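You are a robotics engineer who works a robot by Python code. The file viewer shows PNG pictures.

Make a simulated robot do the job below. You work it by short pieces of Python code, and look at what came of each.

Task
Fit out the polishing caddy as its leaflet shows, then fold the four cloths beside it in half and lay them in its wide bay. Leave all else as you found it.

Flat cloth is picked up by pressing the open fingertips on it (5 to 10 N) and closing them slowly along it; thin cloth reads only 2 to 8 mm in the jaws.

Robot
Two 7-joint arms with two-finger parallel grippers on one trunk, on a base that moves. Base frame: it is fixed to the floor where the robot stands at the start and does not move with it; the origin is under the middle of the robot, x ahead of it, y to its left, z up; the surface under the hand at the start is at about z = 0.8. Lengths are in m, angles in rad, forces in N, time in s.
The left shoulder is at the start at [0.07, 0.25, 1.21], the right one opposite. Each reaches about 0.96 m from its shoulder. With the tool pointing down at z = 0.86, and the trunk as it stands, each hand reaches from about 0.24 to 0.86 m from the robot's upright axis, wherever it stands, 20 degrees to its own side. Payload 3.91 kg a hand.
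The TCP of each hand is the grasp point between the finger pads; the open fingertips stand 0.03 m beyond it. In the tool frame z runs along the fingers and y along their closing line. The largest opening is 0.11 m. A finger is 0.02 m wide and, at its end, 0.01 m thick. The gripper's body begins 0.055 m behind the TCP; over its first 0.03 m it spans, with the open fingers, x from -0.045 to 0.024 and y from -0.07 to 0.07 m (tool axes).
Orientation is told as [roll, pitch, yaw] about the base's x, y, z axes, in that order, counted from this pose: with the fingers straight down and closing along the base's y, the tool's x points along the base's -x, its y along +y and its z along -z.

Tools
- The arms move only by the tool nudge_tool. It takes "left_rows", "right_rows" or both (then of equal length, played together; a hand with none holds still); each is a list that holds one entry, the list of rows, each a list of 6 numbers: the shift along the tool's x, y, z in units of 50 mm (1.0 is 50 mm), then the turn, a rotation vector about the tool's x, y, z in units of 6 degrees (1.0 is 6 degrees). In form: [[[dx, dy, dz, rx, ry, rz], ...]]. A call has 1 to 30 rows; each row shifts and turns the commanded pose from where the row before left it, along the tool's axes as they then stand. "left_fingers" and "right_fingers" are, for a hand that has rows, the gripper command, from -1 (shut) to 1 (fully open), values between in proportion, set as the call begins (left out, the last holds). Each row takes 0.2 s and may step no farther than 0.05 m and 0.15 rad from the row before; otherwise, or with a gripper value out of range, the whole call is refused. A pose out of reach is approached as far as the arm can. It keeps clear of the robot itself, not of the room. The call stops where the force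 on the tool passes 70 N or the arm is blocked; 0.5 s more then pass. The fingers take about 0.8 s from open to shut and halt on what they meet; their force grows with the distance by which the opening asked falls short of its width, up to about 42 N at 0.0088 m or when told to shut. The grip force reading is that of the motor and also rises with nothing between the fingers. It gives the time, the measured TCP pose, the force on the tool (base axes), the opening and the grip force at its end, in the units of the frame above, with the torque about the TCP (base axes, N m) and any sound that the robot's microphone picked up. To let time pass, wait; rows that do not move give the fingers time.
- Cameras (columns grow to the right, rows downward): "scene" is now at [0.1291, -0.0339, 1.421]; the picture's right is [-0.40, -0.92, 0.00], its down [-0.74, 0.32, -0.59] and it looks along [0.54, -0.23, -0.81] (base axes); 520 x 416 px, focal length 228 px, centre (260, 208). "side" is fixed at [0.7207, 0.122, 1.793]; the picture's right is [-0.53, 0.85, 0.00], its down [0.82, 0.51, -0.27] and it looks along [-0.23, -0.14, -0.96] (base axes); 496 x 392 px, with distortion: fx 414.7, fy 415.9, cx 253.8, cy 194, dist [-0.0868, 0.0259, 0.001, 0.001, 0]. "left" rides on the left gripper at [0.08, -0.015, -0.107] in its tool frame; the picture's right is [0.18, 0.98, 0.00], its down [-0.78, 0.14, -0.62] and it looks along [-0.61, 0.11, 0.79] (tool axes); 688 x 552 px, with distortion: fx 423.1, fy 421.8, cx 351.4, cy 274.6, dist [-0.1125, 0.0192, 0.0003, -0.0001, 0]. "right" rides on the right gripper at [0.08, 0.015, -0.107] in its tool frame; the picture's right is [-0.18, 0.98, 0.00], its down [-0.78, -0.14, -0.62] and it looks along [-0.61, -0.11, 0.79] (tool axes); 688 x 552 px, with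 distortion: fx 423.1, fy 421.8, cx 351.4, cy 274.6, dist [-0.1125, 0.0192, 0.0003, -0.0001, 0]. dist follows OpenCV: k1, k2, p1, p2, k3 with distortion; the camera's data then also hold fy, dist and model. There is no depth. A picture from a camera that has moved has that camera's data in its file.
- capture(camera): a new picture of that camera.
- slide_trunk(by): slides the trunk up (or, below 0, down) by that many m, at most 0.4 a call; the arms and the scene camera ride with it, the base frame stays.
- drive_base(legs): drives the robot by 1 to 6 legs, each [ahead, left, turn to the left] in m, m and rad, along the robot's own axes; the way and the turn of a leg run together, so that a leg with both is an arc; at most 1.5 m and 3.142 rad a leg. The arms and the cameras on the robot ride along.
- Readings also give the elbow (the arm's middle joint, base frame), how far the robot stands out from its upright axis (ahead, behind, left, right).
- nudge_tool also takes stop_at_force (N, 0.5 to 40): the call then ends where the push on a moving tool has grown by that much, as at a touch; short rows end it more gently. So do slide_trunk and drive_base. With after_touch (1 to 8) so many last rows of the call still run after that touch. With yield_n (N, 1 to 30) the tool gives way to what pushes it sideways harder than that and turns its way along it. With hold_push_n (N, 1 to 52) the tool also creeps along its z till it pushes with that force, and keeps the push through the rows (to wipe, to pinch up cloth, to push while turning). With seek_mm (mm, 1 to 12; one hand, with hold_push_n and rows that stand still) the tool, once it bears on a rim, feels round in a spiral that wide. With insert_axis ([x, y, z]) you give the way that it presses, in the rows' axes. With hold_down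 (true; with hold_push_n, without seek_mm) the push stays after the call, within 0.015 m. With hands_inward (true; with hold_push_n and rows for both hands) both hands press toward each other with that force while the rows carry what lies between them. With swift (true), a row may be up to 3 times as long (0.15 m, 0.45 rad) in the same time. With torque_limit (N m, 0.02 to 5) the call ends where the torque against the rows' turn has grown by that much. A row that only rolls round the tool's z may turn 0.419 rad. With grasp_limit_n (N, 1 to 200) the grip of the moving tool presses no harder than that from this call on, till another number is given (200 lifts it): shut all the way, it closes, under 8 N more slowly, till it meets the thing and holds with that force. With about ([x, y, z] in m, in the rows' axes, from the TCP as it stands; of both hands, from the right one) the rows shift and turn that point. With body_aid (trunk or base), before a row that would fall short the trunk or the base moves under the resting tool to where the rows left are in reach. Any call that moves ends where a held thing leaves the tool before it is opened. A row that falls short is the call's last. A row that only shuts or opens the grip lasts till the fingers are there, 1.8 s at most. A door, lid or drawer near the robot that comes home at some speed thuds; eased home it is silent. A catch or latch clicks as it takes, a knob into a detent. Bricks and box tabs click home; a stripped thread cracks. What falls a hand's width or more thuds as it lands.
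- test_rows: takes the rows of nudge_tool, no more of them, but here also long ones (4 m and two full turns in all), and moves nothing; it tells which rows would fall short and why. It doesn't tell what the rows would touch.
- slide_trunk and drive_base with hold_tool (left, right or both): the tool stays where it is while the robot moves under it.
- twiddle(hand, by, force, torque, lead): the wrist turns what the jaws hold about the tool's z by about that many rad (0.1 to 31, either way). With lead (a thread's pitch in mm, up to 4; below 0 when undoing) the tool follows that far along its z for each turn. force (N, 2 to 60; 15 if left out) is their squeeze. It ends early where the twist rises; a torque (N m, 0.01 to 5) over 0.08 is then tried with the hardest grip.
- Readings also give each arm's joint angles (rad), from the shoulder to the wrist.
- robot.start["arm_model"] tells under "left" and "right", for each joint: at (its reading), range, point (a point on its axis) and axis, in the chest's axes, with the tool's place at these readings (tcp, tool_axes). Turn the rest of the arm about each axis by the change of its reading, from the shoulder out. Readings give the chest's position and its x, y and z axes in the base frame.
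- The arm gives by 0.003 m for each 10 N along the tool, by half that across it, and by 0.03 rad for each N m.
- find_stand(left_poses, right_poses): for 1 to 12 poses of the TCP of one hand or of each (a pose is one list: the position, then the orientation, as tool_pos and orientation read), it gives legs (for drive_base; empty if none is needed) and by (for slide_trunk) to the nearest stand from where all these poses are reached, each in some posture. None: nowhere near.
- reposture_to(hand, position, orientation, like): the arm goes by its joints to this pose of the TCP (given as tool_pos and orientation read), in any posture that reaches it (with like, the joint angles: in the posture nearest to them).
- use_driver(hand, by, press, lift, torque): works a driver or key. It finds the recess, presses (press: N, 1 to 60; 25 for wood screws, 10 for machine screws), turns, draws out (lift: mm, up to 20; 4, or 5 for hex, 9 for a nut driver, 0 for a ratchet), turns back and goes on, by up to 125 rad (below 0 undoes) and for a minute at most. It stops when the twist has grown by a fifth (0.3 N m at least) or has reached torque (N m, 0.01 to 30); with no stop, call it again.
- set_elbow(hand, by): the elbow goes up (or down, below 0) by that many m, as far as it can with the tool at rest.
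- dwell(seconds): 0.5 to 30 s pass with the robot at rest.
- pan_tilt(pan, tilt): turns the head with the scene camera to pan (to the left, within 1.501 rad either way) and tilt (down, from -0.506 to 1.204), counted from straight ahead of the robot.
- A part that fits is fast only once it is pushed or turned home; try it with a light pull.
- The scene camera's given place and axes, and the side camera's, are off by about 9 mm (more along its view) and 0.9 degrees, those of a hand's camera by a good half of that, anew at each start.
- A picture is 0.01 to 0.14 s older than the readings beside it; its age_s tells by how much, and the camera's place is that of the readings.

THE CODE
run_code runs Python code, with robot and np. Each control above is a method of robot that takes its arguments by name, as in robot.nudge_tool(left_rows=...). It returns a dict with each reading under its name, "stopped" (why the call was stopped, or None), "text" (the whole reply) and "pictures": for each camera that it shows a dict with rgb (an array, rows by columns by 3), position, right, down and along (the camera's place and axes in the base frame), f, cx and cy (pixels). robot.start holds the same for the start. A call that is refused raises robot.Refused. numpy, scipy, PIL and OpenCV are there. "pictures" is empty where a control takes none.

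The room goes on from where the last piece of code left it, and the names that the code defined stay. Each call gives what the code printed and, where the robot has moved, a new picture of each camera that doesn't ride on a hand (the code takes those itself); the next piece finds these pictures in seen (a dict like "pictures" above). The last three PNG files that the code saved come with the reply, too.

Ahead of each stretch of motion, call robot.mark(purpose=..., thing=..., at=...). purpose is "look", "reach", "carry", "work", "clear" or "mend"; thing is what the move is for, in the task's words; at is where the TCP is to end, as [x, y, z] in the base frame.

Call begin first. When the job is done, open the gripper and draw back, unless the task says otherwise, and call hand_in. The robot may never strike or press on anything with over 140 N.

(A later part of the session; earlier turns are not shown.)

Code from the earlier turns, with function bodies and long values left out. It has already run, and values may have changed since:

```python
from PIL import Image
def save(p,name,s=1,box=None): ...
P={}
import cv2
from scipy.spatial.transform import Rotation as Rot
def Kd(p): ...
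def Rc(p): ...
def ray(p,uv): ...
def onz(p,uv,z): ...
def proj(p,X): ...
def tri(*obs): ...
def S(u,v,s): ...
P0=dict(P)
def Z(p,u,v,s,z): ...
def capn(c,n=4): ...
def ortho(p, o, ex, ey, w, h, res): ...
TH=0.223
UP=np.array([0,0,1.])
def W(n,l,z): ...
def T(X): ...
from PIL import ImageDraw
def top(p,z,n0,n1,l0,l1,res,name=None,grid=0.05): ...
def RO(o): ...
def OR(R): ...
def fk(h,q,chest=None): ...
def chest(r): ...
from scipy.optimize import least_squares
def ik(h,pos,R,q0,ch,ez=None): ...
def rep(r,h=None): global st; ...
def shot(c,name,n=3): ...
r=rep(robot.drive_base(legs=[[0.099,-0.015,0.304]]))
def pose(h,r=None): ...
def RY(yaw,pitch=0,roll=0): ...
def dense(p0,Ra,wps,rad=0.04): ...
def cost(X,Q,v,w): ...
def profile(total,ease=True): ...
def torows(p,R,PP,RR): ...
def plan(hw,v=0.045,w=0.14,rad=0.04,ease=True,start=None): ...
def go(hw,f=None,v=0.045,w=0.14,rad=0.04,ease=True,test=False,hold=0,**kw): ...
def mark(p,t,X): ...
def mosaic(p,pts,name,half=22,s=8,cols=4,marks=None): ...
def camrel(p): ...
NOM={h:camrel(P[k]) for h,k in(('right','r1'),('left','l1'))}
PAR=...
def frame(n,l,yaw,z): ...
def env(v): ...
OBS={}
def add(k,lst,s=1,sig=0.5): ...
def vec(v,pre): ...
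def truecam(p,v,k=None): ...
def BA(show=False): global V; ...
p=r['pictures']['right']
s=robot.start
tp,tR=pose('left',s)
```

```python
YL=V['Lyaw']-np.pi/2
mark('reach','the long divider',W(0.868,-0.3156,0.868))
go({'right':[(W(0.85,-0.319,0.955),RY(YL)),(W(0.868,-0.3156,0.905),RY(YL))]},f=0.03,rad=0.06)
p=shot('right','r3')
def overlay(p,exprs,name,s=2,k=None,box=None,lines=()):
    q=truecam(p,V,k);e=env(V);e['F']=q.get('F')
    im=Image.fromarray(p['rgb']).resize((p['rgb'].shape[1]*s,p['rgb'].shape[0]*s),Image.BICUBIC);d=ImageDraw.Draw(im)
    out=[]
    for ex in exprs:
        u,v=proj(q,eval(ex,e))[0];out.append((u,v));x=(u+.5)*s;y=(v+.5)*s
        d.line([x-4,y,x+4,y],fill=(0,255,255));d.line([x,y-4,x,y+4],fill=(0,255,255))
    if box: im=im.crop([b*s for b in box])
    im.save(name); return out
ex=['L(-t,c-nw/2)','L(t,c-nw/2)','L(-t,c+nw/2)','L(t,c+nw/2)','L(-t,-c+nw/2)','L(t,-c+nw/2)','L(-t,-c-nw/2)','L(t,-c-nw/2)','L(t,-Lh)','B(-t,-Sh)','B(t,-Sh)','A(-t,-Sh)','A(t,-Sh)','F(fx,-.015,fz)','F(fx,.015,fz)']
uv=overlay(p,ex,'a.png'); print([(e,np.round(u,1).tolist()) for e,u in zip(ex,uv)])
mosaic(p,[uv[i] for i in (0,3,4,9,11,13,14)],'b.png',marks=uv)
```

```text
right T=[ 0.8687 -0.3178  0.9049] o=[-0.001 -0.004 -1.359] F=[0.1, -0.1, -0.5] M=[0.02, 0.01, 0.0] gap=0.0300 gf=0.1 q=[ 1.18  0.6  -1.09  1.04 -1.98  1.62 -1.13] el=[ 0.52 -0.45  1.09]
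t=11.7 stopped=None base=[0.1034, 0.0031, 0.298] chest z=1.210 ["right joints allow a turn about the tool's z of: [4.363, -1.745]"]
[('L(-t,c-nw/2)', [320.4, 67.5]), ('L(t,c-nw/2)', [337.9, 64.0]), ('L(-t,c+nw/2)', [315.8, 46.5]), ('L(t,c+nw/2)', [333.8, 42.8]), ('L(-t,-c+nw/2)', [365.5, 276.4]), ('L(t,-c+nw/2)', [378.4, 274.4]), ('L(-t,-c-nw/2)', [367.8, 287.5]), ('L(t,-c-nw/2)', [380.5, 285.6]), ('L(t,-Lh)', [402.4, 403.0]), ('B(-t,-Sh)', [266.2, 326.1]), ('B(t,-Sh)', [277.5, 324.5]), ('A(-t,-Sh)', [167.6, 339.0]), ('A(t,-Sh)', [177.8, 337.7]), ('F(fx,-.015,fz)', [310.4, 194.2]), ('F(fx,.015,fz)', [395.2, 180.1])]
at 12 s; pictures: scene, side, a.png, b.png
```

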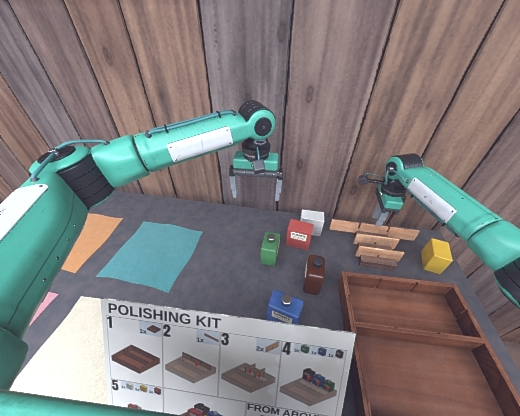

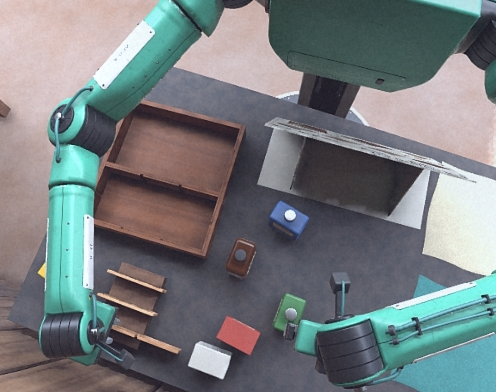

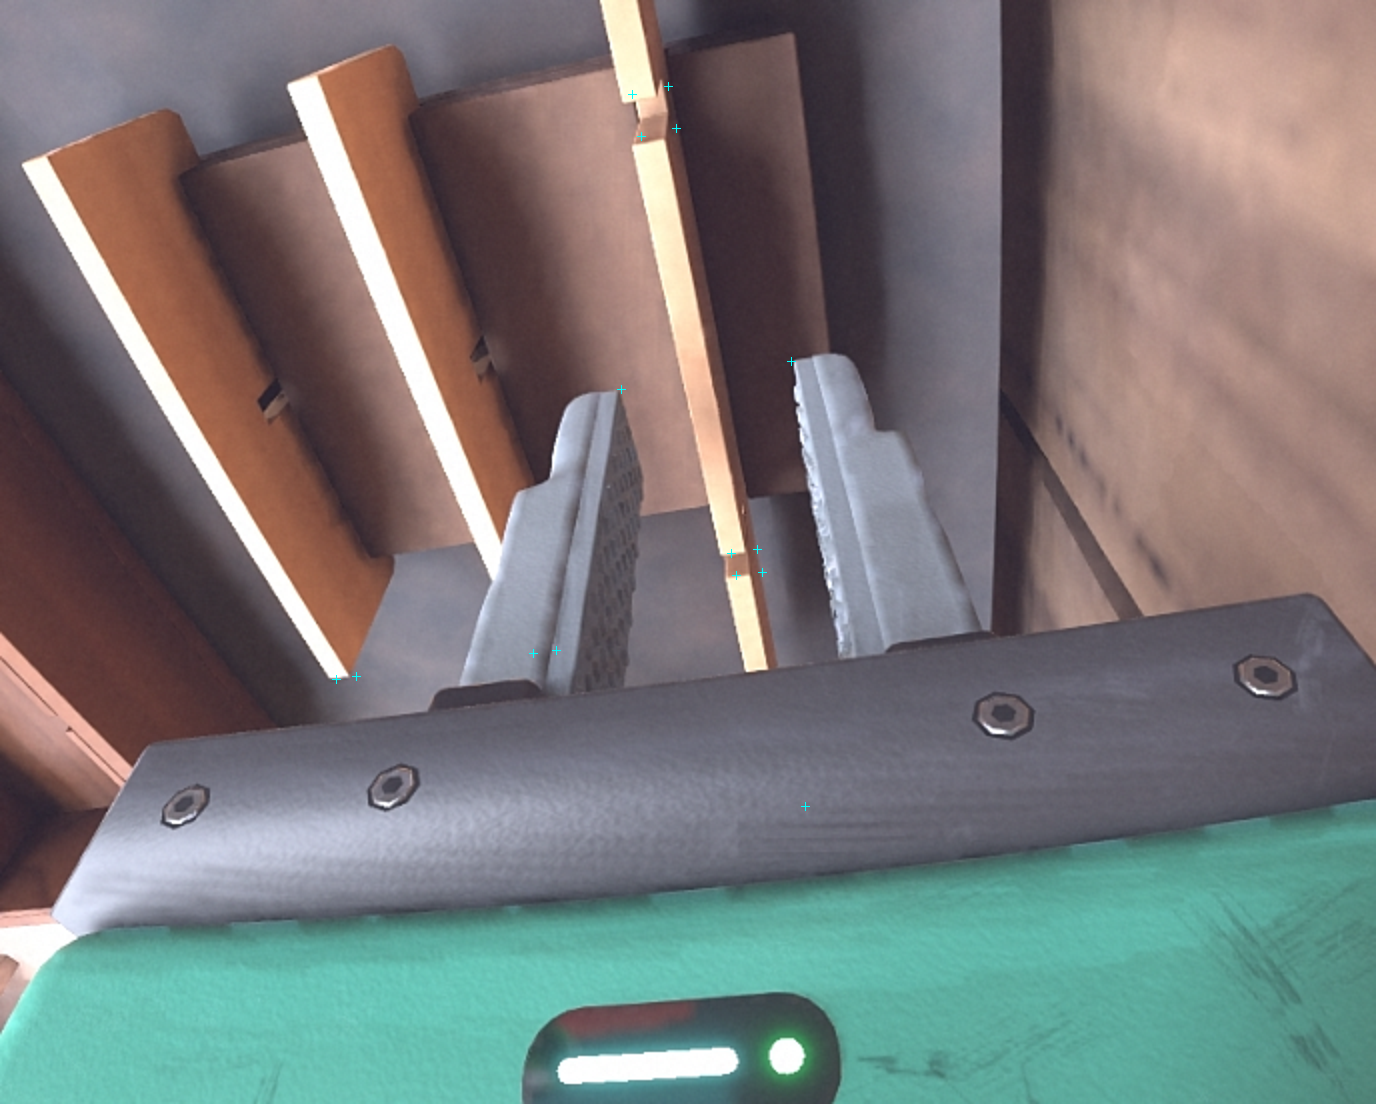

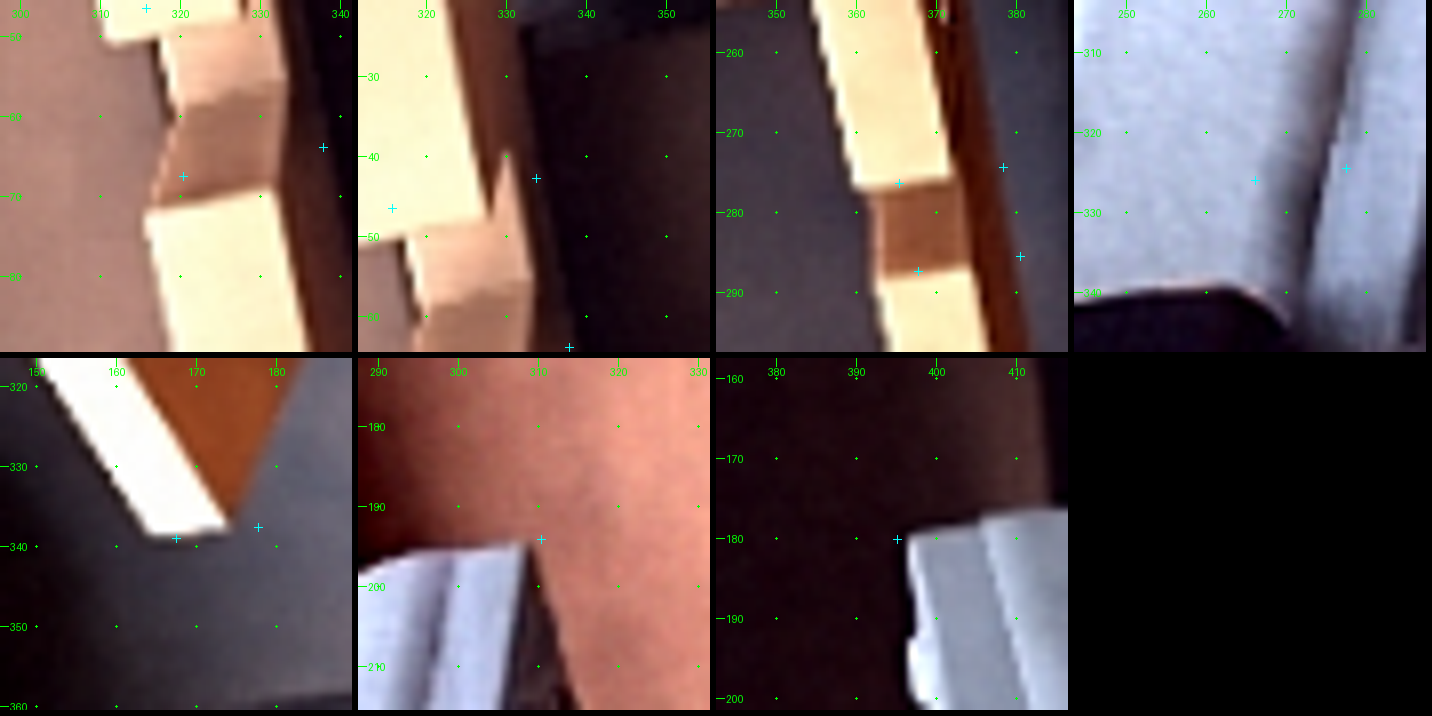

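```python
PAR['fg']=(0.0,.001)
add('r3',[('L(-t,c-nw/2)',315.2,71.9),('L(t,c-nw/2)',331.8,68.7),('L(-t,c+nw/2)',310.8,51.2),('L(t,c+nw/2)',327.9,47.8),('L(-t,-c+nw/2)',359.6,277.3),('L(t,-c+nw/2)',372,275.6),('L(-t,-c-nw/2)',362.4,288.6),('L(t,-c-nw/2)',374.6,286.9),
('A(-t,-Sh)',164,339.1),('A(t,-Sh)',174.4,338),('F(fx,-.015-fg,fz)',308.6,194.3),('F(fx,.015+fg,fz)',396.3,179.6)])
add('r3',[('A(-t,Sh)',23,163),('A(t,Sh)',46,155),('B(-t,Sh)',288,86),('B(t,Sh)',317,77)],2,.7)
for k in OBS:
    OBS[k]=[((compile(o[3].replace(',-.0549,',',-.0549-fg,').replace(',.0549,',',.0549+fg,').replace(',-.02,',',-.02-fg,').replace(',.02,',',.02+fg,'),'x','eval'),)+o[1:]) for o in OBS[k]]
BA()
def intool(k,ex):
    q=truecam(P[k],V,k); return q['tR'].T@(eval(ex,env(V))-q['tp'])
for e in('L(0,0)','L(0,Lh)','L(0,-Lh)'): print(e,intool('r3',e))
```

```text
r1 rms 0.26 [] [-0.0011  0.0004 -0.0011] [ 0.0028 -0.0019 -0.0017]
r2 rms 0.44 [('C(-Dw,-Wi)', [-1.6, 0.4]), ('C(-Dw-tw,-Wo)', [1.9, -0.1])] [-0.0003 -0.0001  0.0004] [0.0026 0.0022 0.001 ]
right rms 1.48 [('C(-Dw,-Wi)', [-1.7, -2.5])] [ 0.0009  0.0011 -0.0005] [ 0.0006 -0.0009  0.0003]
left rms 0.45 [] [ 0.0008 -0.0048  0.0013] [-0.     -0.0009 -0.0019]
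side rms 0.31 [] [0. 0. 0.] [0. 0. 0.]
scene4 rms 0.55 [] [0. 0. 0.] [0. 0. 0.]
s5 rms 0.50 [] [0. 0. 0.] [0. 0. 0.]
r3 rms 0.29 [] [0.0011 0.0007 0.0007] [ 0.0008 -0.0006  0.0026]
cn=0.5852(0.7), cl=-0.3446(0.7), cyaw=0.2709(2.0), zt=0.8550(1.4), Wi=0.1452(0.4), D=0.0652(0.2), tl=0.0038(0.1), tw=0.0079(0.2), c=0.0493(0.2), sw=0.0072(0.1), H=0.0481(0.5), Dw=0.2496(1.0), ztab=0.7967(2.0), Ln=0.8669(0.8), Ll=-0.3156(0.9), Lyaw=0.2169(2.6), Lh=0.1486(0.5), zd=0.8586(1.4), td=0.0058(0.1), nw=0.0069(0.1), An=0.7573(0.7), Al=-0.3152(0.8), Ayaw=0.2084(4.1), Bn=0.8122(0.8), Bl=-0.3158(0.8), Byaw=0.2146(3.5), Sh=0.0679(0.2), fx=0.0107(0.8), fz=0.0297(0.9), rightt0=-0.0048(0.8), rightr0=-0.0007(2.4), rightt1=-0.0042(0.4), rightr1=0.0091(2.2), rightt2=0.0008(1.1), rightr2=0.0051(1.6), leftt0=0.0100(1.0), leftr0=-0.0012(4.2), leftt1=0.0037(0.7), leftr1=-0.0010(3.5), leftt2=0.0001(1.1), leftr2=-0.0055(2.5), sidet0=0.0010(5.4), sider0=0.0058(5.2), sidet1=0.0010(5.4), sider1=-0.0011(5.5), sidet2=-0.0016(3.6), sider2=0.0075(3.4), scenet0=0.0100(4.5), scener0=-0.0070(5.5), scenet1=0.0035(4.7), scener1=0.0024(5.3), scenet2=-0.0017(3.6), scener2=-0.0022(4.9), fg=0.0008(0.1)
L(0,0) [ 0.0019 -0.0031  0.047 ]
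L(0,Lh) [ 0.1505 -0.0034  0.0465]
L(0,-Lh) [-0.1467 -0.0027  0.0475]
at 12 s; pictures: none, as the robot has not moved
```

```python
def rel(h,d=(0,0,0),rv=(0,0,0)):
    p,R=pose(h); return p+R@np.array(d,float),R@Rot.from_rotvec(rv).as_matrix()
def grip(h,gap,n=1,**kw):
    hs=[h] if isinstance(h,str) else h; a={}
    for k in hs: a[k+'_rows']=[[[0.]*6]*n]; a[k+'_fingers']=float(np.clip(gap/0.055-1,-1,1))
    return rep(robot.nudge_tool(**a,**kw),h if isinstance(h,str) else None)
tg=rel('right',(0.0019,-0.0031,0.036),(0,0,-0.0024))
mark('reach','the long divider',tg[0])
go({'right':[rel('right',(0.0019,-0.0031,0.018),(0,0,-0.0024)),tg]},v=0.02)
print('target',T(tg[0]),OR(tg[1]))
grip('right',0)
save(shot('right','r4'),'a.png',2)
```

```text
right T=[ 0.8661 -0.3154  0.8693] o=[ 0.    -0.002 -1.358] F=[-0.1, 0.2, 0.0] M=[-0.02, -0.02, 0.0] gap=0.0300 gf=0.0 q=[ 1.14  0.59 -1.1   1.02 -1.99  1.56 -1.14] el=[ 0.52 -0.45  1.08]
t=12.8 stopped=None base=[0.1034, 0.0031, 0.298] chest z=1.210 ["right joints allow a turn about the tool's z of: [4.363, -1.745]"]
target [ 0.8656 -0.316   0.8689] [-0.001  -0.004  -1.3566]
right T=[ 0.8661 -0.315   0.8689] o=[-0.002 -0.002 -1.358] F=[-0.4, 0.2, -0.3] M=[-0.01, -0.01, 0.0] gap=0.0049 gf=41.9 q=[ 1.14  0.59 -1.1   1.02 -1.99  1.56 -1.14] el=[ 0.52 -0.45  1.08]
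t=13.6 stopped=None base=[0.1034, 0.0031, 0.3] chest z=1.210 ["right joints allow a turn about the tool's z of: [4.363, -1.745]"]
at 14 s; pictures: scene, side, a.png
```

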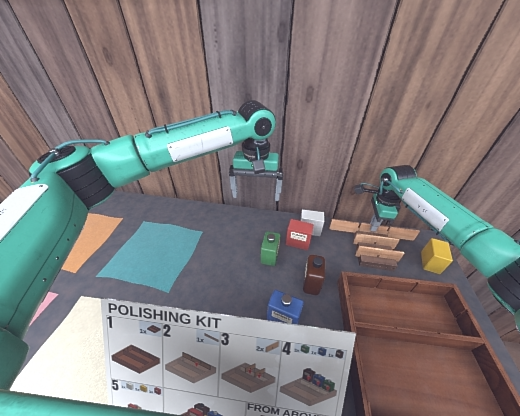

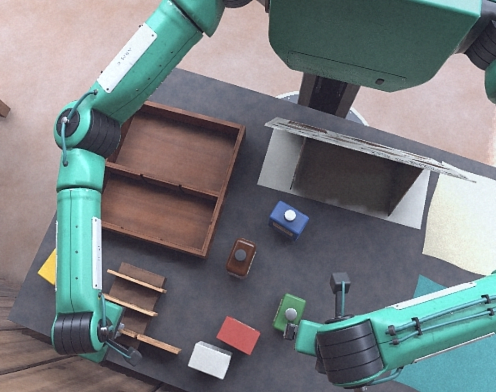

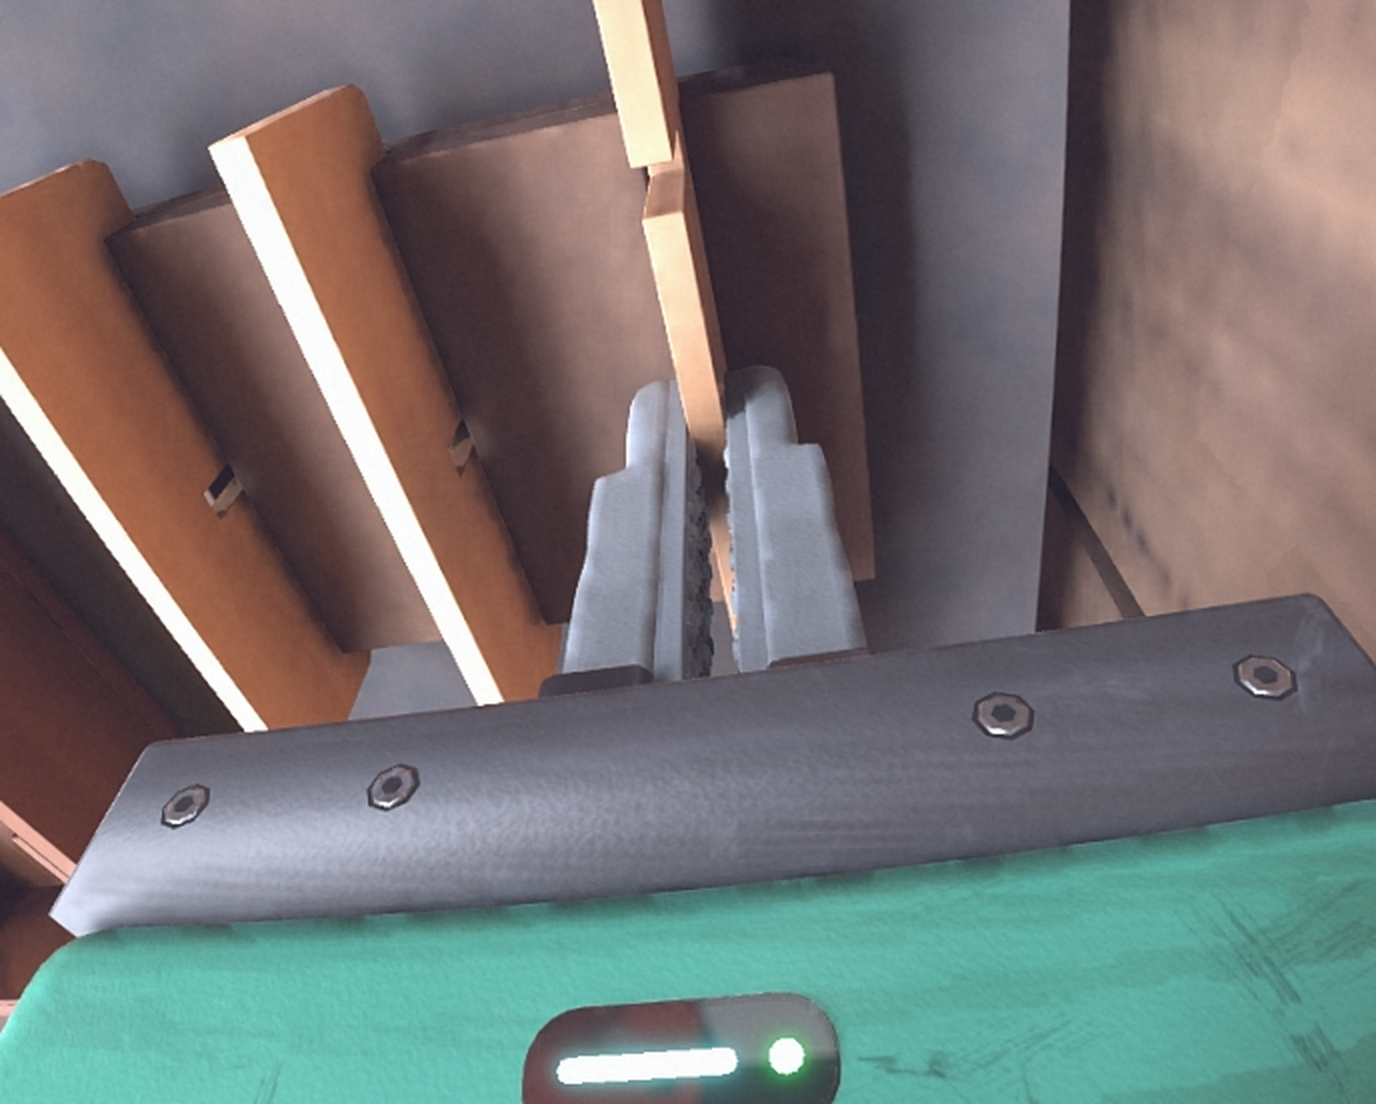

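```python
YC=V['cyaw']-np.pi/2
p0,Ra=pose('right')
mark('carry','the long divider',W(V['cn'],V['cl'],0.866))
go({'right':[(p0+UP*0.09,Ra,0.045),(W(V['cn'],V['cl'],0.959),RY(YC),0.03),(W(V['cn'],V['cl'],0.923),RY(YC))]},v=0.035)
p=shot('right','r5'); shot('side','d5')
ex=['C(-D,c-s)','C(-D,c+s)','C(-D,-c-s)','C(-D,-c+s)','C(D,c-s)','C(D,c+s)','C(D,-c-s)','C(D,-c+s)','C(D,-Wi)','C(-D,-Wi)','C(s,-Wi)','C(-s,-Wi)']
uv=overlay(p,ex,'a.png'); print([(e,np.round(u,1).tolist()) for e,u in zip(ex,uv)])
mosaic(p,[np.mean(uv[i:i+2],0) for i in (0,2,4,6)]+[(330,94),(305,193),(380,188),(505,357)],'b.png')
```

```text
right T=[ 0.5838 -0.3451  0.922 ] o=[ 0.002 -0.005 -1.299] F=[-0.5, 0.1, -0.6] M=[-0.01, -0.06, 0.0] gap=0.0049 gf=41.7 q=[ 0.84  1.21 -1.    2.12 -1.85  1.59 -0.71] el=[ 0.34 -0.62  1.11]
t=16.6 stopped=None base=[0.1034, 0.0031, 0.298] chest z=1.210 ["right joints allow a turn about the tool's z of: [3.665, -2.269]"]
[('C(-D,c-s)', [178.6, 94.5]), ('C(-D,c+s)', [171.7, 76.6]), ('C(-D,-c-s)', [253.4, 281.4]), ('C(-D,-c+s)', [249.1, 270.9]), ('C(D,c-s)', [509.0, 31.7]), ('C(D,c+s)', [509.2, 11.1]), ('C(D,-c-s)', [502.6, 244.4]), ('C(D,-c+s)', [503.1, 232.6]), ('C(D,-Wi)', [495.3, 361.3]), ('C(-D,-Wi)', [297.6, 386.3]), ('C(s,-Wi)', [400.3, 374.0]), ('C(-s,-Wi)', [389.4, 375.4])]
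at 17 s; pictures: scene, side, a.png, b.png
```

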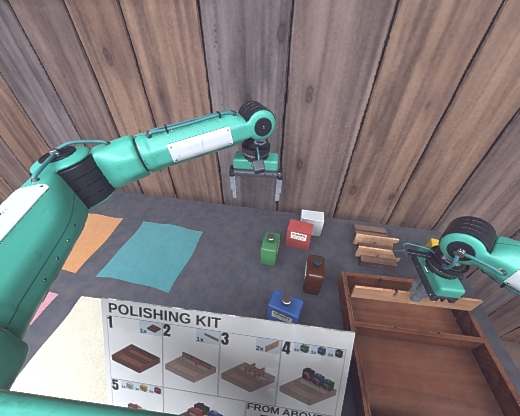

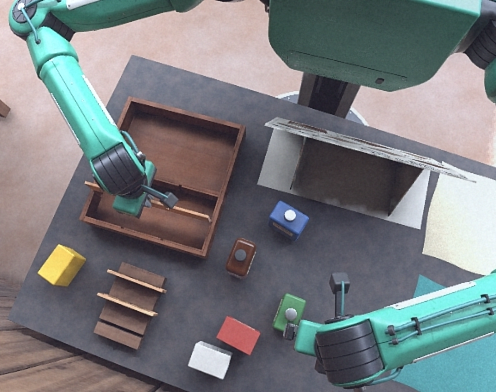

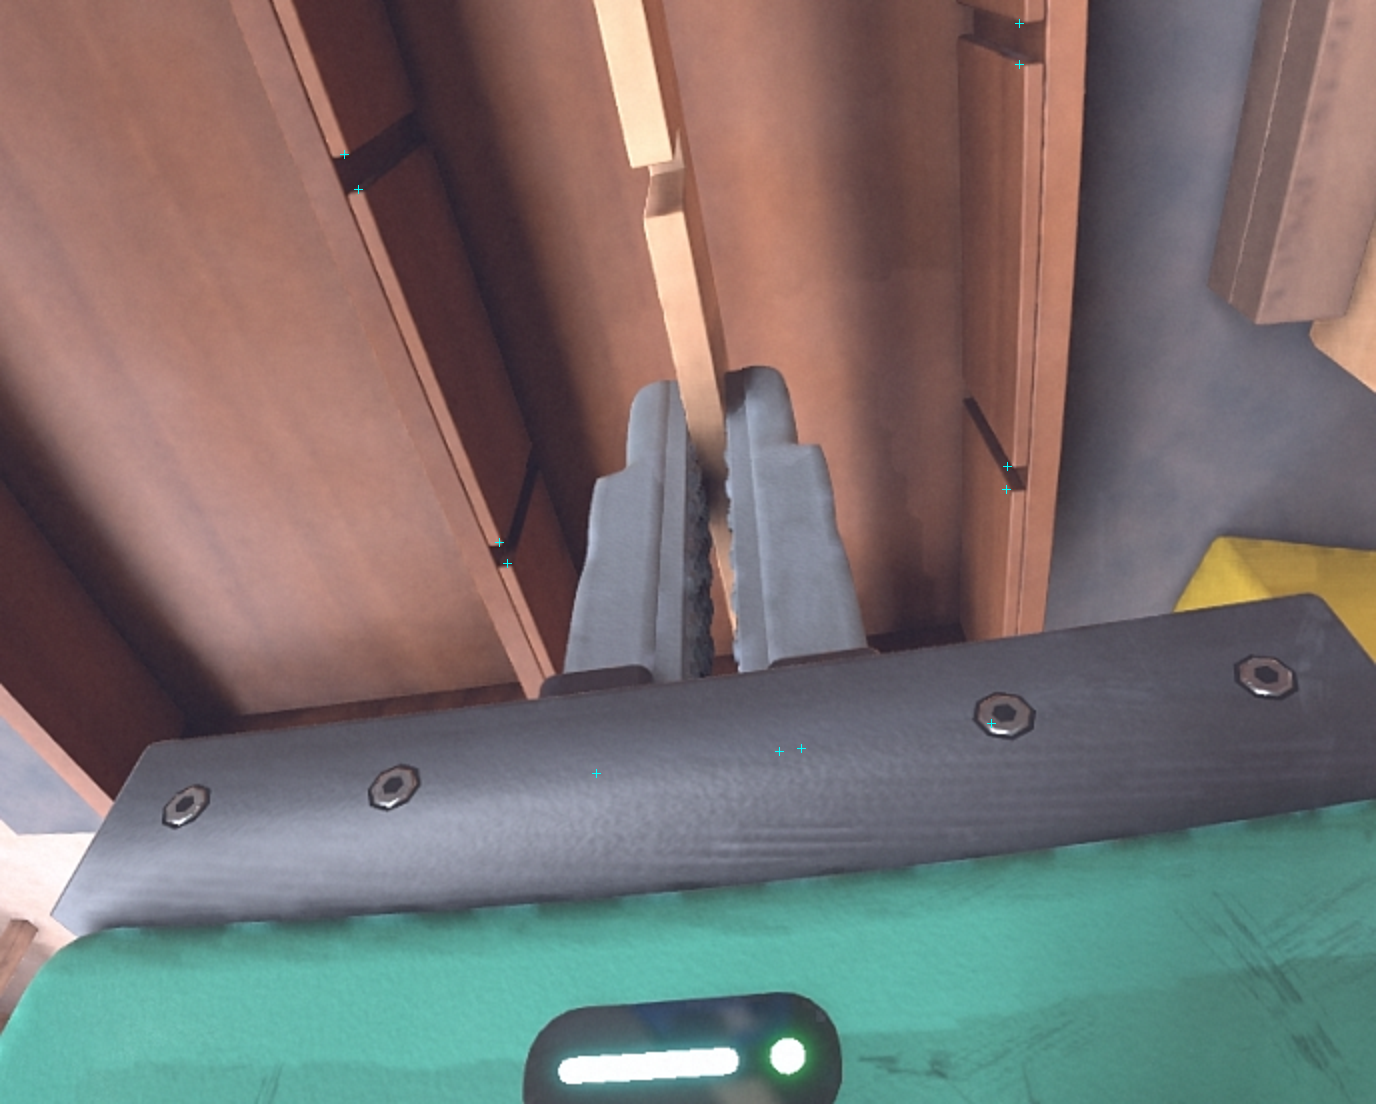

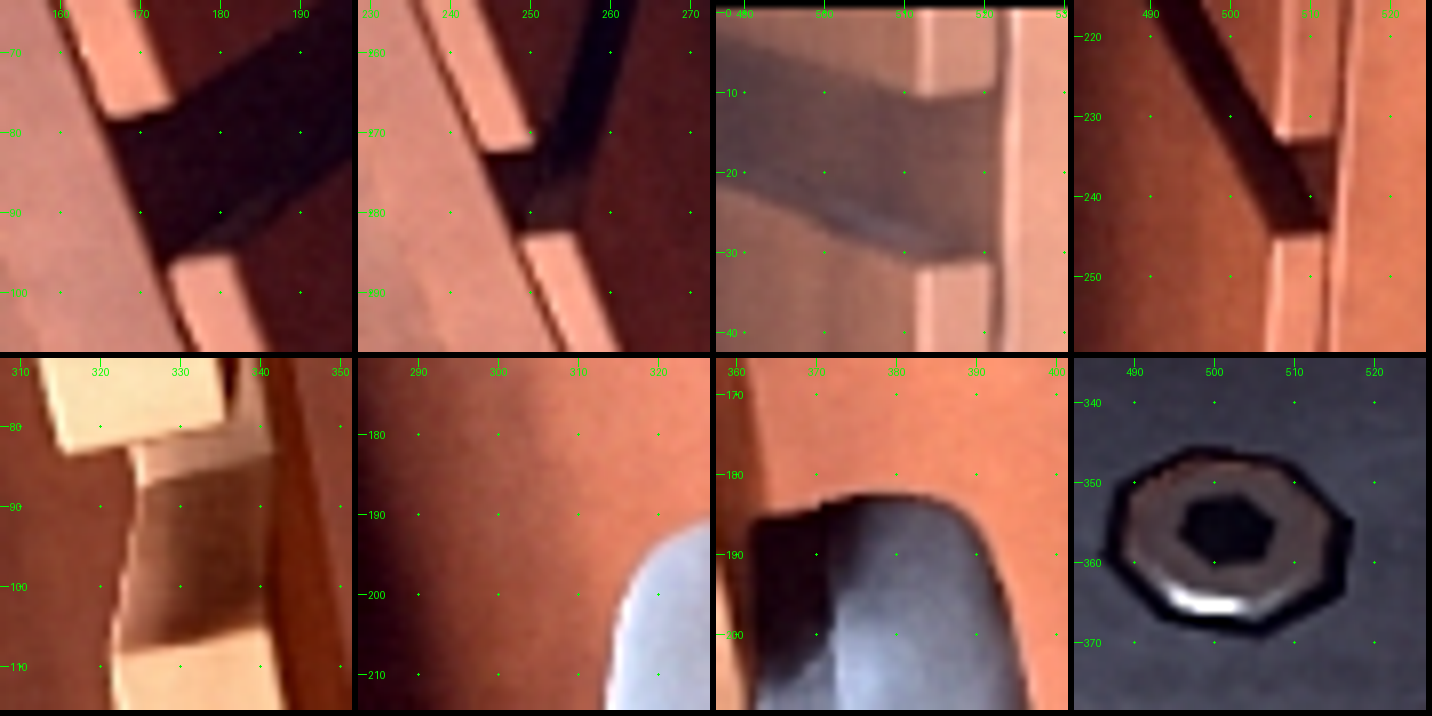

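```python
from scipy.ndimage import map_coordinates,gaussian_filter
add('r5',[('C(-D,c+s)',174.4,76.5),('C(-D-tl,c+s)',165.5,78.9),('C(-D,c-s)',181.6,94.9),('C(-D-tl,c-s)',172.9,96.6),('C(-D,-c+s)',250.6,271.6),('C(-D-tl,-c+s)',243.8,272.7),('C(-D,-c-s)',255.4,282),('C(-D-tl,-c-s)',248.4,282.8),
('C(D,c+s)',511.6,11),('C(D+tl,c+s)',522,9.3),('C(D,c-s)',511.6,31.9),('C(D+tl,c-s)',521.8,30.9),('C(D,-c+s)',505.3,233.2),('C(D+tl,-c+s)',513,232.4),('C(D,-c-s)',505,245.3),('C(D+tl,-c-s)',512.4,244.4)])
PAR.update(hx=(0,.003),hy=(0,.0003),hz=(.011,.002),hw=(0,.003),hp=(0,.005))
def Hs(x,y): return 'F(hx+(%s),hy+hw*(%s)+(%s),hz+hp*(%s))'%(x,x,y,x)
add('r5',[(Hs('c+nw/2','-t'),315.3,83.8),(Hs('c+nw/2','t'),335.8,80),(Hs('c-nw/2','-t'),321.4,108.7),(Hs('c-nw/2','t'),341.2,105.1)])
add('r4',[('L(-t,c+nw/2)',315.3,83.8),('L(t,c+nw/2)',335.8,80),('L(-t,c-nw/2)',321.4,108.7),('L(t,c-nw/2)',341.2,105.1)])
add('r4',[('B(-t,Sh)',209,147),('B(t,Sh)',245,136)],2,.7)
BA()
def edge(k,exA,exB,n=12,rng=3.5,mode='grad',v=None):
    v=v or V;p=P[k];q=truecam(p,v,k);e=env(v);e['F']=q.get('F');A=eval(exA,e);B=eval(exB,e)
    g=gaussian_filter(p['rgb'].astype(float),(0.7,0.7,0));out=[]
    for t in np.linspace(0,1,n):
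        X=A+(B-A)*t;u=proj(q,X)[0];d=proj(q,X+(B-A)*1e-3)[0]-u;d/=np.linalg.norm(d);nn=np.array([-d[1],d[0]])
        if not(5<u[0]<g.shape[1]-5 and 5<u[1]<g.shape[0]-5): continue
        ss=np.arange(-rng,rng+.01,.1);prof=0
        for a in range(-3,4):
            pts=u+a*d+ss[:,None]*nn;prof=prof+np.stack([map_coordinates(g[...,c],[pts[:,1],pts[:,0]],order=3,mode='nearest',prefilter=False) for c in range(3)],1)
        m=np.linalg.norm(np.gradient(prof,axis=0),axis=1) if mode=='grad' else -prof.sum(1)
        i=np.argmax(m); out.append((t,ss[i],u+ss[i]*nn))
    return out
for nm,a,b,md in [('div L',Hs('.075','-t'),Hs('.016','-t'),'grad'),('div R',Hs('.075','t'),Hs('.016','t'),'grad'),('mid','C(-D,.075)','C(-D,-.1)','grad'),('back seam','C(D+tl,.04)','C(D+tl,-.1)','dark'),('back out','C(Do,.05)','C(Do,-.1)','grad'),('mid seam','C(-D-tl,.075)','C(-D-tl,-.1)','dark')]:
    print(nm,[round(o[1],1) for o in edge('r5',a,b,mode=md,rng=2.5)])
def incad(k,ex):
    q=truecam(P[k],V,k);e=env(V);e['F']=q['F'];X=eval(ex,e);o=e['C'](0,0);return np.array([(X-o)@(e['C'](1,0)-o),(X-o)@(e['C'](0,1)-o),X[2]-o[2]])
for x in('Lh','0','-Lh'): print(x,incad('r5','F(hx+(%s),hy+hw*(%s),hz+hp*(%s)+.048)'%(x,x,x))*1000)
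```

```text
r1 rms 0.25 [] [-0.0009  0.0005 -0.001 ] [ 0.0038 -0.0027 -0.0014]
r2 rms 0.45 [('C(-Dw,-Wi)', [-1.7, 0.5]), ('C(-Dw-tw,-Wo)', [1.8, -0.0])] [-0.0003 -0.0001  0.0004] [0.0014 0.0015 0.0011]
right rms 1.49 [('C(-Dw,-Wi)', [-1.7, -2.5])] [ 0.0012  0.0015 -0.0004] [ 0.0008 -0.001   0.0004]
left rms 0.46 [] [ 0.001  -0.0051  0.0012] [-0.     -0.0009 -0.002 ]
side rms 0.30 [] [0. 0. 0.] [0. 0. 0.]
scene4 rms 0.56 [] [0. 0. 0.] [0. 0. 0.]
s5 rms 0.50 [] [0. 0. 0.] [0. 0. 0.]
r3 rms 0.28 [] [0.001  0.0005 0.0009] [ 0.0009 -0.0008  0.0025]
r5 rms 0.23 [] [-0.0007 -0.0002 -0.0001] [ 0.0023  0.0021 -0.0004]
r4 rms 0.30 [] [ 0.0004  0.0002 -0.0001] [-0.0002 -0.0001  0.0003]
cn=0.5854(0.6), cl=-0.3446(0.7), cyaw=0.2706(1.8), zt=0.8554(1.2), Wi=0.1450(0.4), D=0.0650(0.2), tl=0.0038(0.1), tw=0.0078(0.2), c=0.0492(0.1), sw=0.0072(0.1), H=0.0481(0.5), Dw=0.2494(1.0), ztab=0.7971(1.9), Ln=0.8667(0.6), Ll=-0.3158(0.8), Lyaw=0.2165(2.4), Lh=0.1484(0.5), zd=0.8590(1.2), td=0.0057(0.1), nw=0.0068(0.1), An=0.7572(0.6), Al=-0.3153(0.7), Ayaw=0.2094(3.9), Bn=0.8121(0.6), Bl=-0.3159(0.8), Byaw=0.2150(3.2), Sh=0.0679(0.2), fx=0.0105(0.7), fz=0.0296(0.9), rightt0=-0.0052(0.8), rightr0=0.0008(2.0), rightt1=-0.0041(0.3), rightr1=0.0079(2.0), rightt2=0.0006(1.0), rightr2=0.0049(1.5), leftt0=0.0098(1.0), leftr0=-0.0011(4.1), leftt1=0.0037(0.7), leftr1=-0.0011(3.5), leftt2=0.0000(1.1), leftr2=-0.0053(2.5), sidet0=0.0007(5.4), sider0=0.0058(5.2), sidet1=0.0010(5.4), sider1=-0.0010(5.5), sidet2=-0.0012(3.5), sider2=0.0077(3.3), scenet0=0.0103(4.5), scener0=-0.0069(5.5), scenet1=0.0034(4.7), scener1=0.0025(5.3), scenet2=-0.0012(3.5), scener2=-0.0019(4.8), fg=0.0008(0.1), hx=-0.0013(0.7), hy=-0.0001(0.2), hz=0.0113(1.5), hw=-0.0008(2.8), hp=0.0000(5.0)
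div L [np.float64(0.5), np.float64(0.5), np.float64(0.4), np.float64(0.3), np.float64(-2.5), np.float64(0.4), np.float64(0.3), np.float64(0.1), np.float64(0.2), np.float64(0.2), np.float64(0.3)]
div R [np.float64(0.2), np.float64(0.1), np.float64(0.2), np.float64(0.3), np.float64(-1.2), np.float64(0.1), np.float64(0.1), np.float64(0.1), np.float64(0.1), np.float64(0.0), np.float64(-0.1)]
mid [np.float64(0.3), np.float64(0.4), np.float64(0.5), np.float64(0.4), np.float64(0.4), np.float64(0.5), np.float64(0.4), np.float64(0.5), np.float64(0.6), np.float64(0.5), np.float64(0.6), np.float64(0.7)]
back seam [np.float64(-0.1), np.float64(0.2), np.float64(0.2), np.float64(0.0), np.float64(-0.1), np.float64(-0.2), np.float64(-0.2), np.float64(2.5), np.float64(-0.2), np.float64(-0.3), np.float64(-0.3), np.float64(-0.2)]
back out [np.float64(-0.1), np.float64(-0.3), np.float64(-0.4), np.float64(-0.4), np.float64(-0.4), np.float64(-0.4), np.float64(-0.4), np.float64(-0.6), np.float64(-0.4), np.float64(-0.5), np.float64(-0.3), np.float64(-0.2)]
mid seam [np.float64(0.3), np.float64(0.4), np.float64(0.6), np.float64(0.5), np.float64(0.5), np.float64(0.6), np.float64(0.6), np.float64(0.6), np.float64(-2.5), np.float64(0.6), np.float64(0.6), np.float64(-2.5)]
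Lh [ -2.5375 146.5658   6.8148]
0 [-2.3011 -1.8334  7.152 ]
-Lh [  -2.0647 -150.2326    7.4893]
at 17 s; pictures: none, as the robot has not moved
```

```python
def cadvec(a,b,c=0):
    C=env(V)['C']; return C(a,b,c)-C(0,0,0)
def wrel(h,d,yaw=0):
    p,R=pose(h); return p+np.array(d),Rot.from_euler('z',yaw).as_matrix()@R
def track(k0,k1,sel='C(',half=9,srch=14):
    # carry the points of picture k0 over to k1 by patch matching, warped by the plane of the rim
    q0=truecam(P[k0],V,k0);q1=truecam(P[k1],V,k1);e=env(V);out=[]
    g0=P[k0]['rgb'].astype(np.float32);g1=P[k1]['rgb'].astype(np.float32)
    for o in OBS[k0]:
        if not o[3].startswith(sel): continue
        X=eval(o[0],e);u1=proj(q1,X)[0]
        if not(half+3<u1[0]<688-half-3 and half+3<u1[1]<552): continue
        J=np.stack([(proj(q0,onz(q1,u1+d,X[2]))[0]-proj(q0,onz(q1,u1,X[2]))[0]) for d in(np.array([1.,0]),np.array([0,1.]))],1)
        k=3;n=half*k;gy,gx=np.mgrid[-n:n+1,-n:n+1]/k
        tm=cv2.remap(g0,(o[1][0]+J[0,0]*gx+J[0,1]*gy).astype(np.float32),(o[1][1]+J[1,0]*gx+J[1,1]*gy).astype(np.float32),cv2.INTER_CUBIC,borderMode=cv2.BORDER_REPLICATE)
        m=(half+srch)*k;gy,gx=np.mgrid[-m:m+1,-m:m+1]/k
        im=cv2.remap(g1,(u1[0]+gx).astype(np.float32),(u1[1]+gy).astype(np.float32),cv2.INTER_CUBIC,borderMode=cv2.BORDER_REPLICATE)
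        sc_=cv2.matchTemplate(im,tm,cv2.TM_CCOEFF_NORMED);j,i=np.unravel_index(sc_.argmax(),sc_.shape)
        if sc_.max()>.85: out.append((o[3],u1[0]+i/k-srch,u1[1]+j/k-srch))
    return out
def pnp(k,pts,sp=.003,sr=.004):
    e=env(V);X=np.array([eval(o[0],e) for o in pts]);U=np.array([o[1:] for o in pts])
    def f(x):
        v=dict(V)
        for i in range(3): v[k+'_t%d'%i]=x[i]*sp;v[k+'_r%d'%i]=x[3+i]*sr
        return np.r_[x,((proj(truecam(P[k],v,k),X)-U)/.4).ravel()]
    s=least_squares(f,np.zeros(6),loss='soft_l1',f_scale=2)
    for i in range(3): V[k+'_t%d'%i]=s.x[i]*sp;V[k+'_r%d'%i]=s.x[3+i]*sr
    print(k,len(pts),'pts rms %.2f'%(np.sqrt((s.fun[6:]**2).mean())*.4),vec(V,k+'_t'),vec(V,k+'_r'))
def showlong(k):
    for x in('Lh','0','-Lh'): print(x,incad(k,'F(hx+(%s),hy+hw*(%s),hz+hp*(%s)+.048)'%(x,x,x))*1000)
tg=wrel('right',cadvec(.0023,.0018,-.0045),.0016)
go({'right':[tg]},v=0.003,ease=False); print('target',T(tg[0]),OR(tg[1]))
shot('right','r6'); pnp('r6',track('r5','r6')); showlong('r6')
```

```text
right T=[ 0.5863 -0.3441  0.9176] o=[ 0.002 -0.005 -1.3  ] F=[-0.3, -0.2, -0.5] M=[0.03, -0.03, 0.0] gap=0.0049 gf=41.7 q=[ 0.84  1.2  -1.01  2.11 -1.86  1.58 -0.71] el=[ 0.34 -0.62  1.11]
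t=17.3 stopped=None base=[0.1034, 0.0031, 0.298] chest z=1.210 ["right joints allow a turn about the tool's z of: [3.84, -2.269]"]
target [ 0.5861 -0.3432  0.9175] [ 0.002  -0.005  -1.2974]
r6 16 pts rms 0.23 [-0.0009 -0.0001 -0.    ] [ 0.0027  0.0028 -0.0001]
Lh [ -0.1103 147.5909   2.6451]
0 [ 0.0139 -0.8087  2.8885]
-Lh [   0.1381 -149.2083    3.1318]
at 17 s; pictures: scene, side
```

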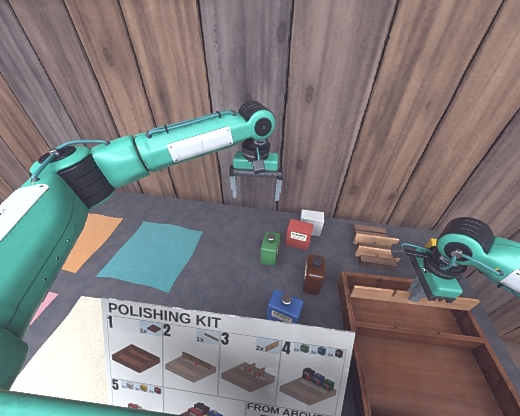

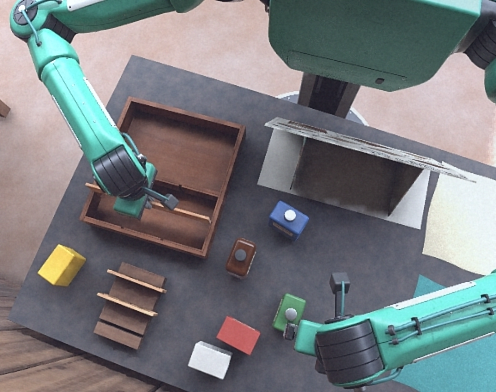

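```python
def seq(h,targets,f=None,**kw):
    p,R=pose(h); rows=torows(p,R,[t[0] for t in targets],[t[1] for t in targets])
    a={h+'_rows':[rows]}
    if f is not None: a[h+'_fingers']=float(np.clip(f/0.055-1,-1,1))
    return rep(robot.nudge_tool(**a,**kw),h)
mark('work','the long divider',wrel('right',-UP*0.051)[0])
seq('right',[wrel('right',cadvec(0,.0007,-d)) for d in (.002,.004,.006,.009,.013,.018,.023,.028,.033,.038,.043,.047,.05,.052,.054)],stop_at_force=10)
save(shot('right','r7'),'a.png',2); pnp('r7',track('r5','r7')); showlong('r7')
```

```text
right T=[ 0.5864 -0.3427  0.8647] o=[-0.002 -0.006 -1.3  ] F=[-2.0, -0.4, 0.4] M=[0.04, 0.13, -0.04] gap=0.0049 gf=42.0 q=[ 0.76  1.17 -1.05  2.06 -1.95  1.5  -0.72] el=[ 0.34 -0.62  1.09]
t=20.6 stopped=None base=[0.1034, 0.0031, 0.298] chest z=1.210 ["right joints allow a turn about the tool's z of: [4.014, -2.269]"]
r7 8 pts rms 0.22 [-0.0007  0.0002  0.0006] [-0.      0.0006 -0.0018]
Lh [  0.4672 148.9803 -50.3157]
0 [  0.3404   0.5831 -49.4435]
-Lh [   0.2137 -147.8141  -48.5712]
at 21 s; pictures: scene, side, a.png
```

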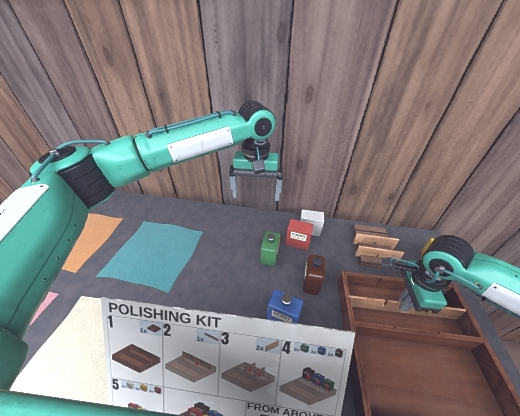

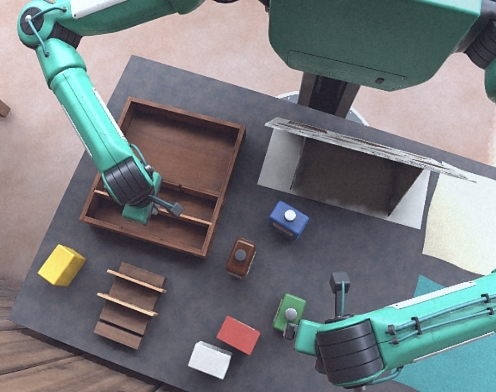

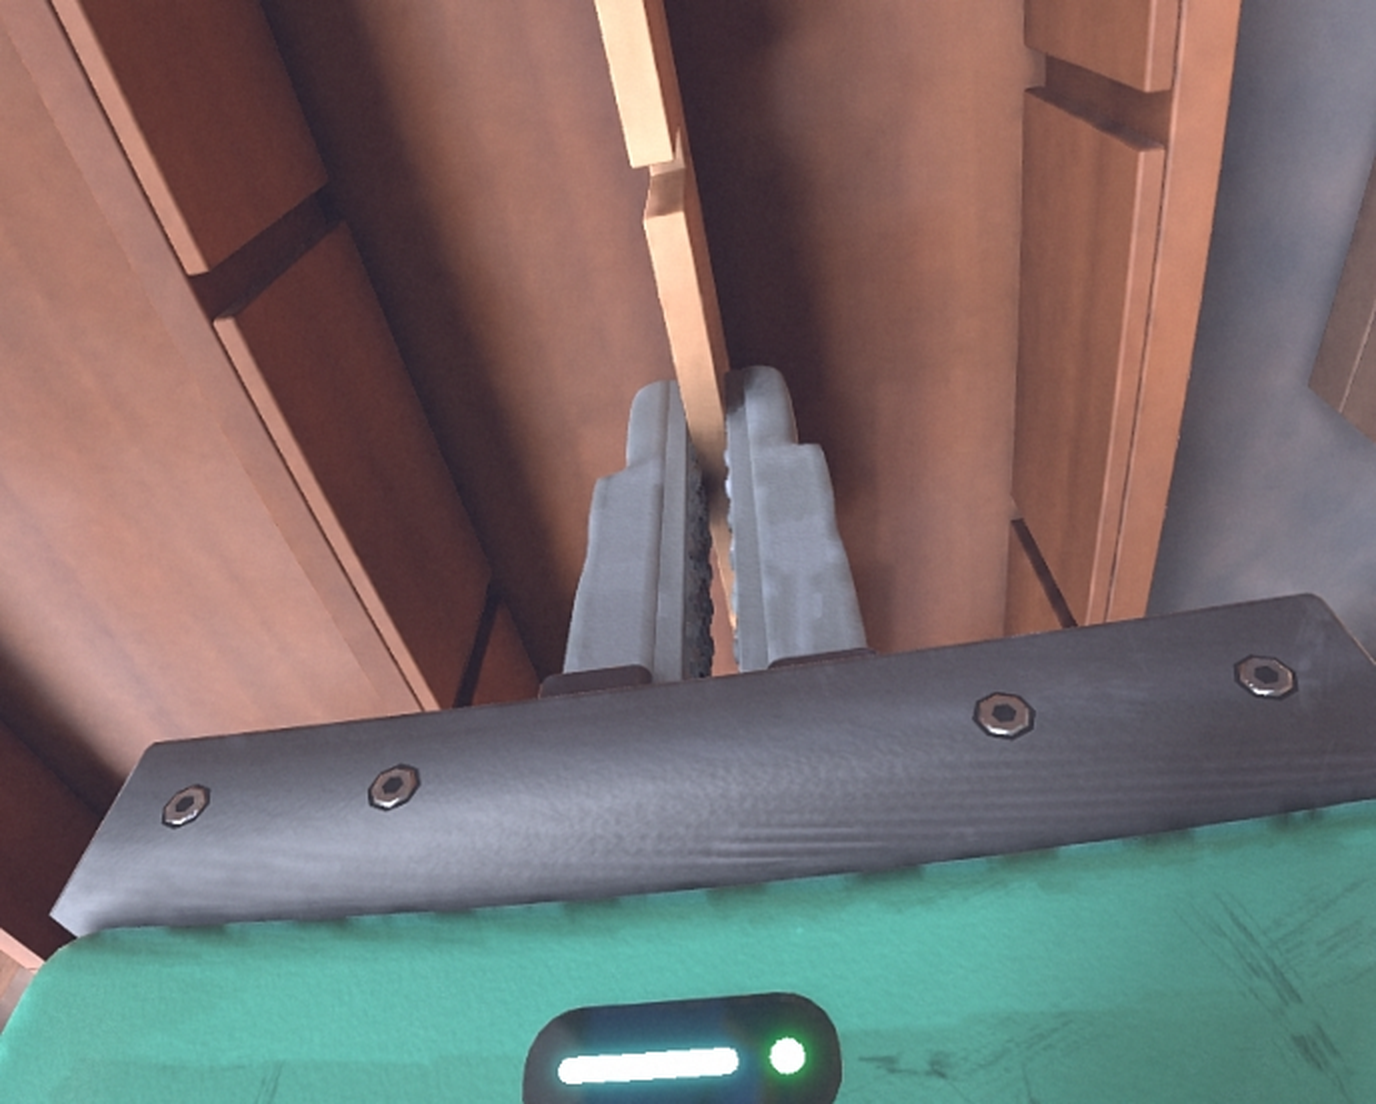

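```python
seq('right',[wrel('right',cadvec(-.0002,-.0002,-d)) for d in (.0015,.003,.0045,.006,.0075,.009,.0105)],stop_at_force=10)
shot('right','r8'); pnp('r8',track('r5','r8')); showlong('r8')
```

```text
right T=[ 0.5861 -0.3431  0.8646] o=[ 0.003 -0.003 -1.299] F=[-0.5, -0.4, 0.6] M=[0.0, -0.08, -0.05] gap=0.0049 gf=42.0 q=[ 0.76  1.18 -1.05  2.06 -1.95  1.49 -0.72] el=[ 0.34 -0.62  1.09]
t=21.9 stopped=stopped in row 4 (right hand): the force on the tool changed by as much as was asked; the commanded pose now lies on the row's line, as far along as the tool got base=[0.1034, 0.0031, 0.3] chest z=1.210 ["right joints allow a turn about the tool's z of: [4.014, -2.269]", "stopped in row 4 (right hand): the force on the tool changed by as much as was asked; the commanded pose now lies on the row's line, as far along as the tool got"]
r8 8 pts rms 0.31 [-0.0007  0.0002  0.0004] [-0.0001  0.0008 -0.0019]
Lh [  0.302  148.7224 -50.0943]
0 [  0.3052   0.3232 -49.6632]
-Lh [   0.3083 -148.076   -49.2321]
at 22 s; pictures: scene, side
```

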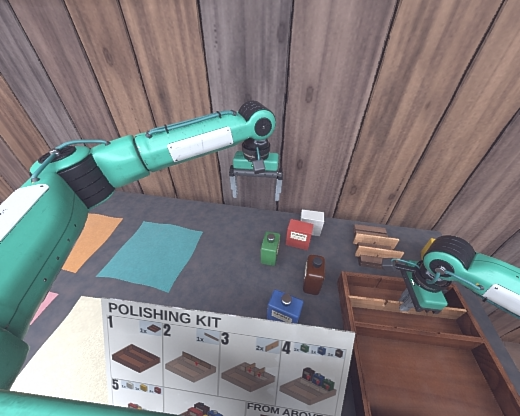

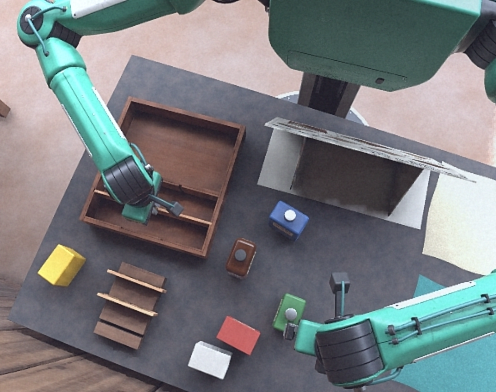

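```python
def onplane(q,uv,o,nrm):
    v=ray(q,uv);c=np.array(q['position']);return c+v*((o-c)@nrm)/(v@nrm)
e=env(V);q=truecam(P['r2'],V,'r2');o=e['L'](-e['t'],0);nr=e['L'](1,0)-e['L'](0,0);lb=e['L'](0,1)-e['L'](0,0)
for uv in [(1111,225),(1103,320),(1096,405),(1095,420),(1146,199)]:
    X=onplane(q,S(*uv,2),o,nr)-o; print(uv,(X@lb).round(4),X[2].round(4))
mosaic(P['r2'],[(549,205),(555,115),(487,122),(490,32)],'a.png')
save(shot('scene','s6'),'b.png',8,(330,250,490,350))
```

```text
(1111, 225) -0.0649 -0.0506
(1103, 320) -0.1025 -0.0493
(1096, 405) -0.1396 -0.0469
(1095, 420) -0.1464 -0.0462
(1146, 199) -0.048 -0.0247
at 22 s; pictures: a.png, b.png
```

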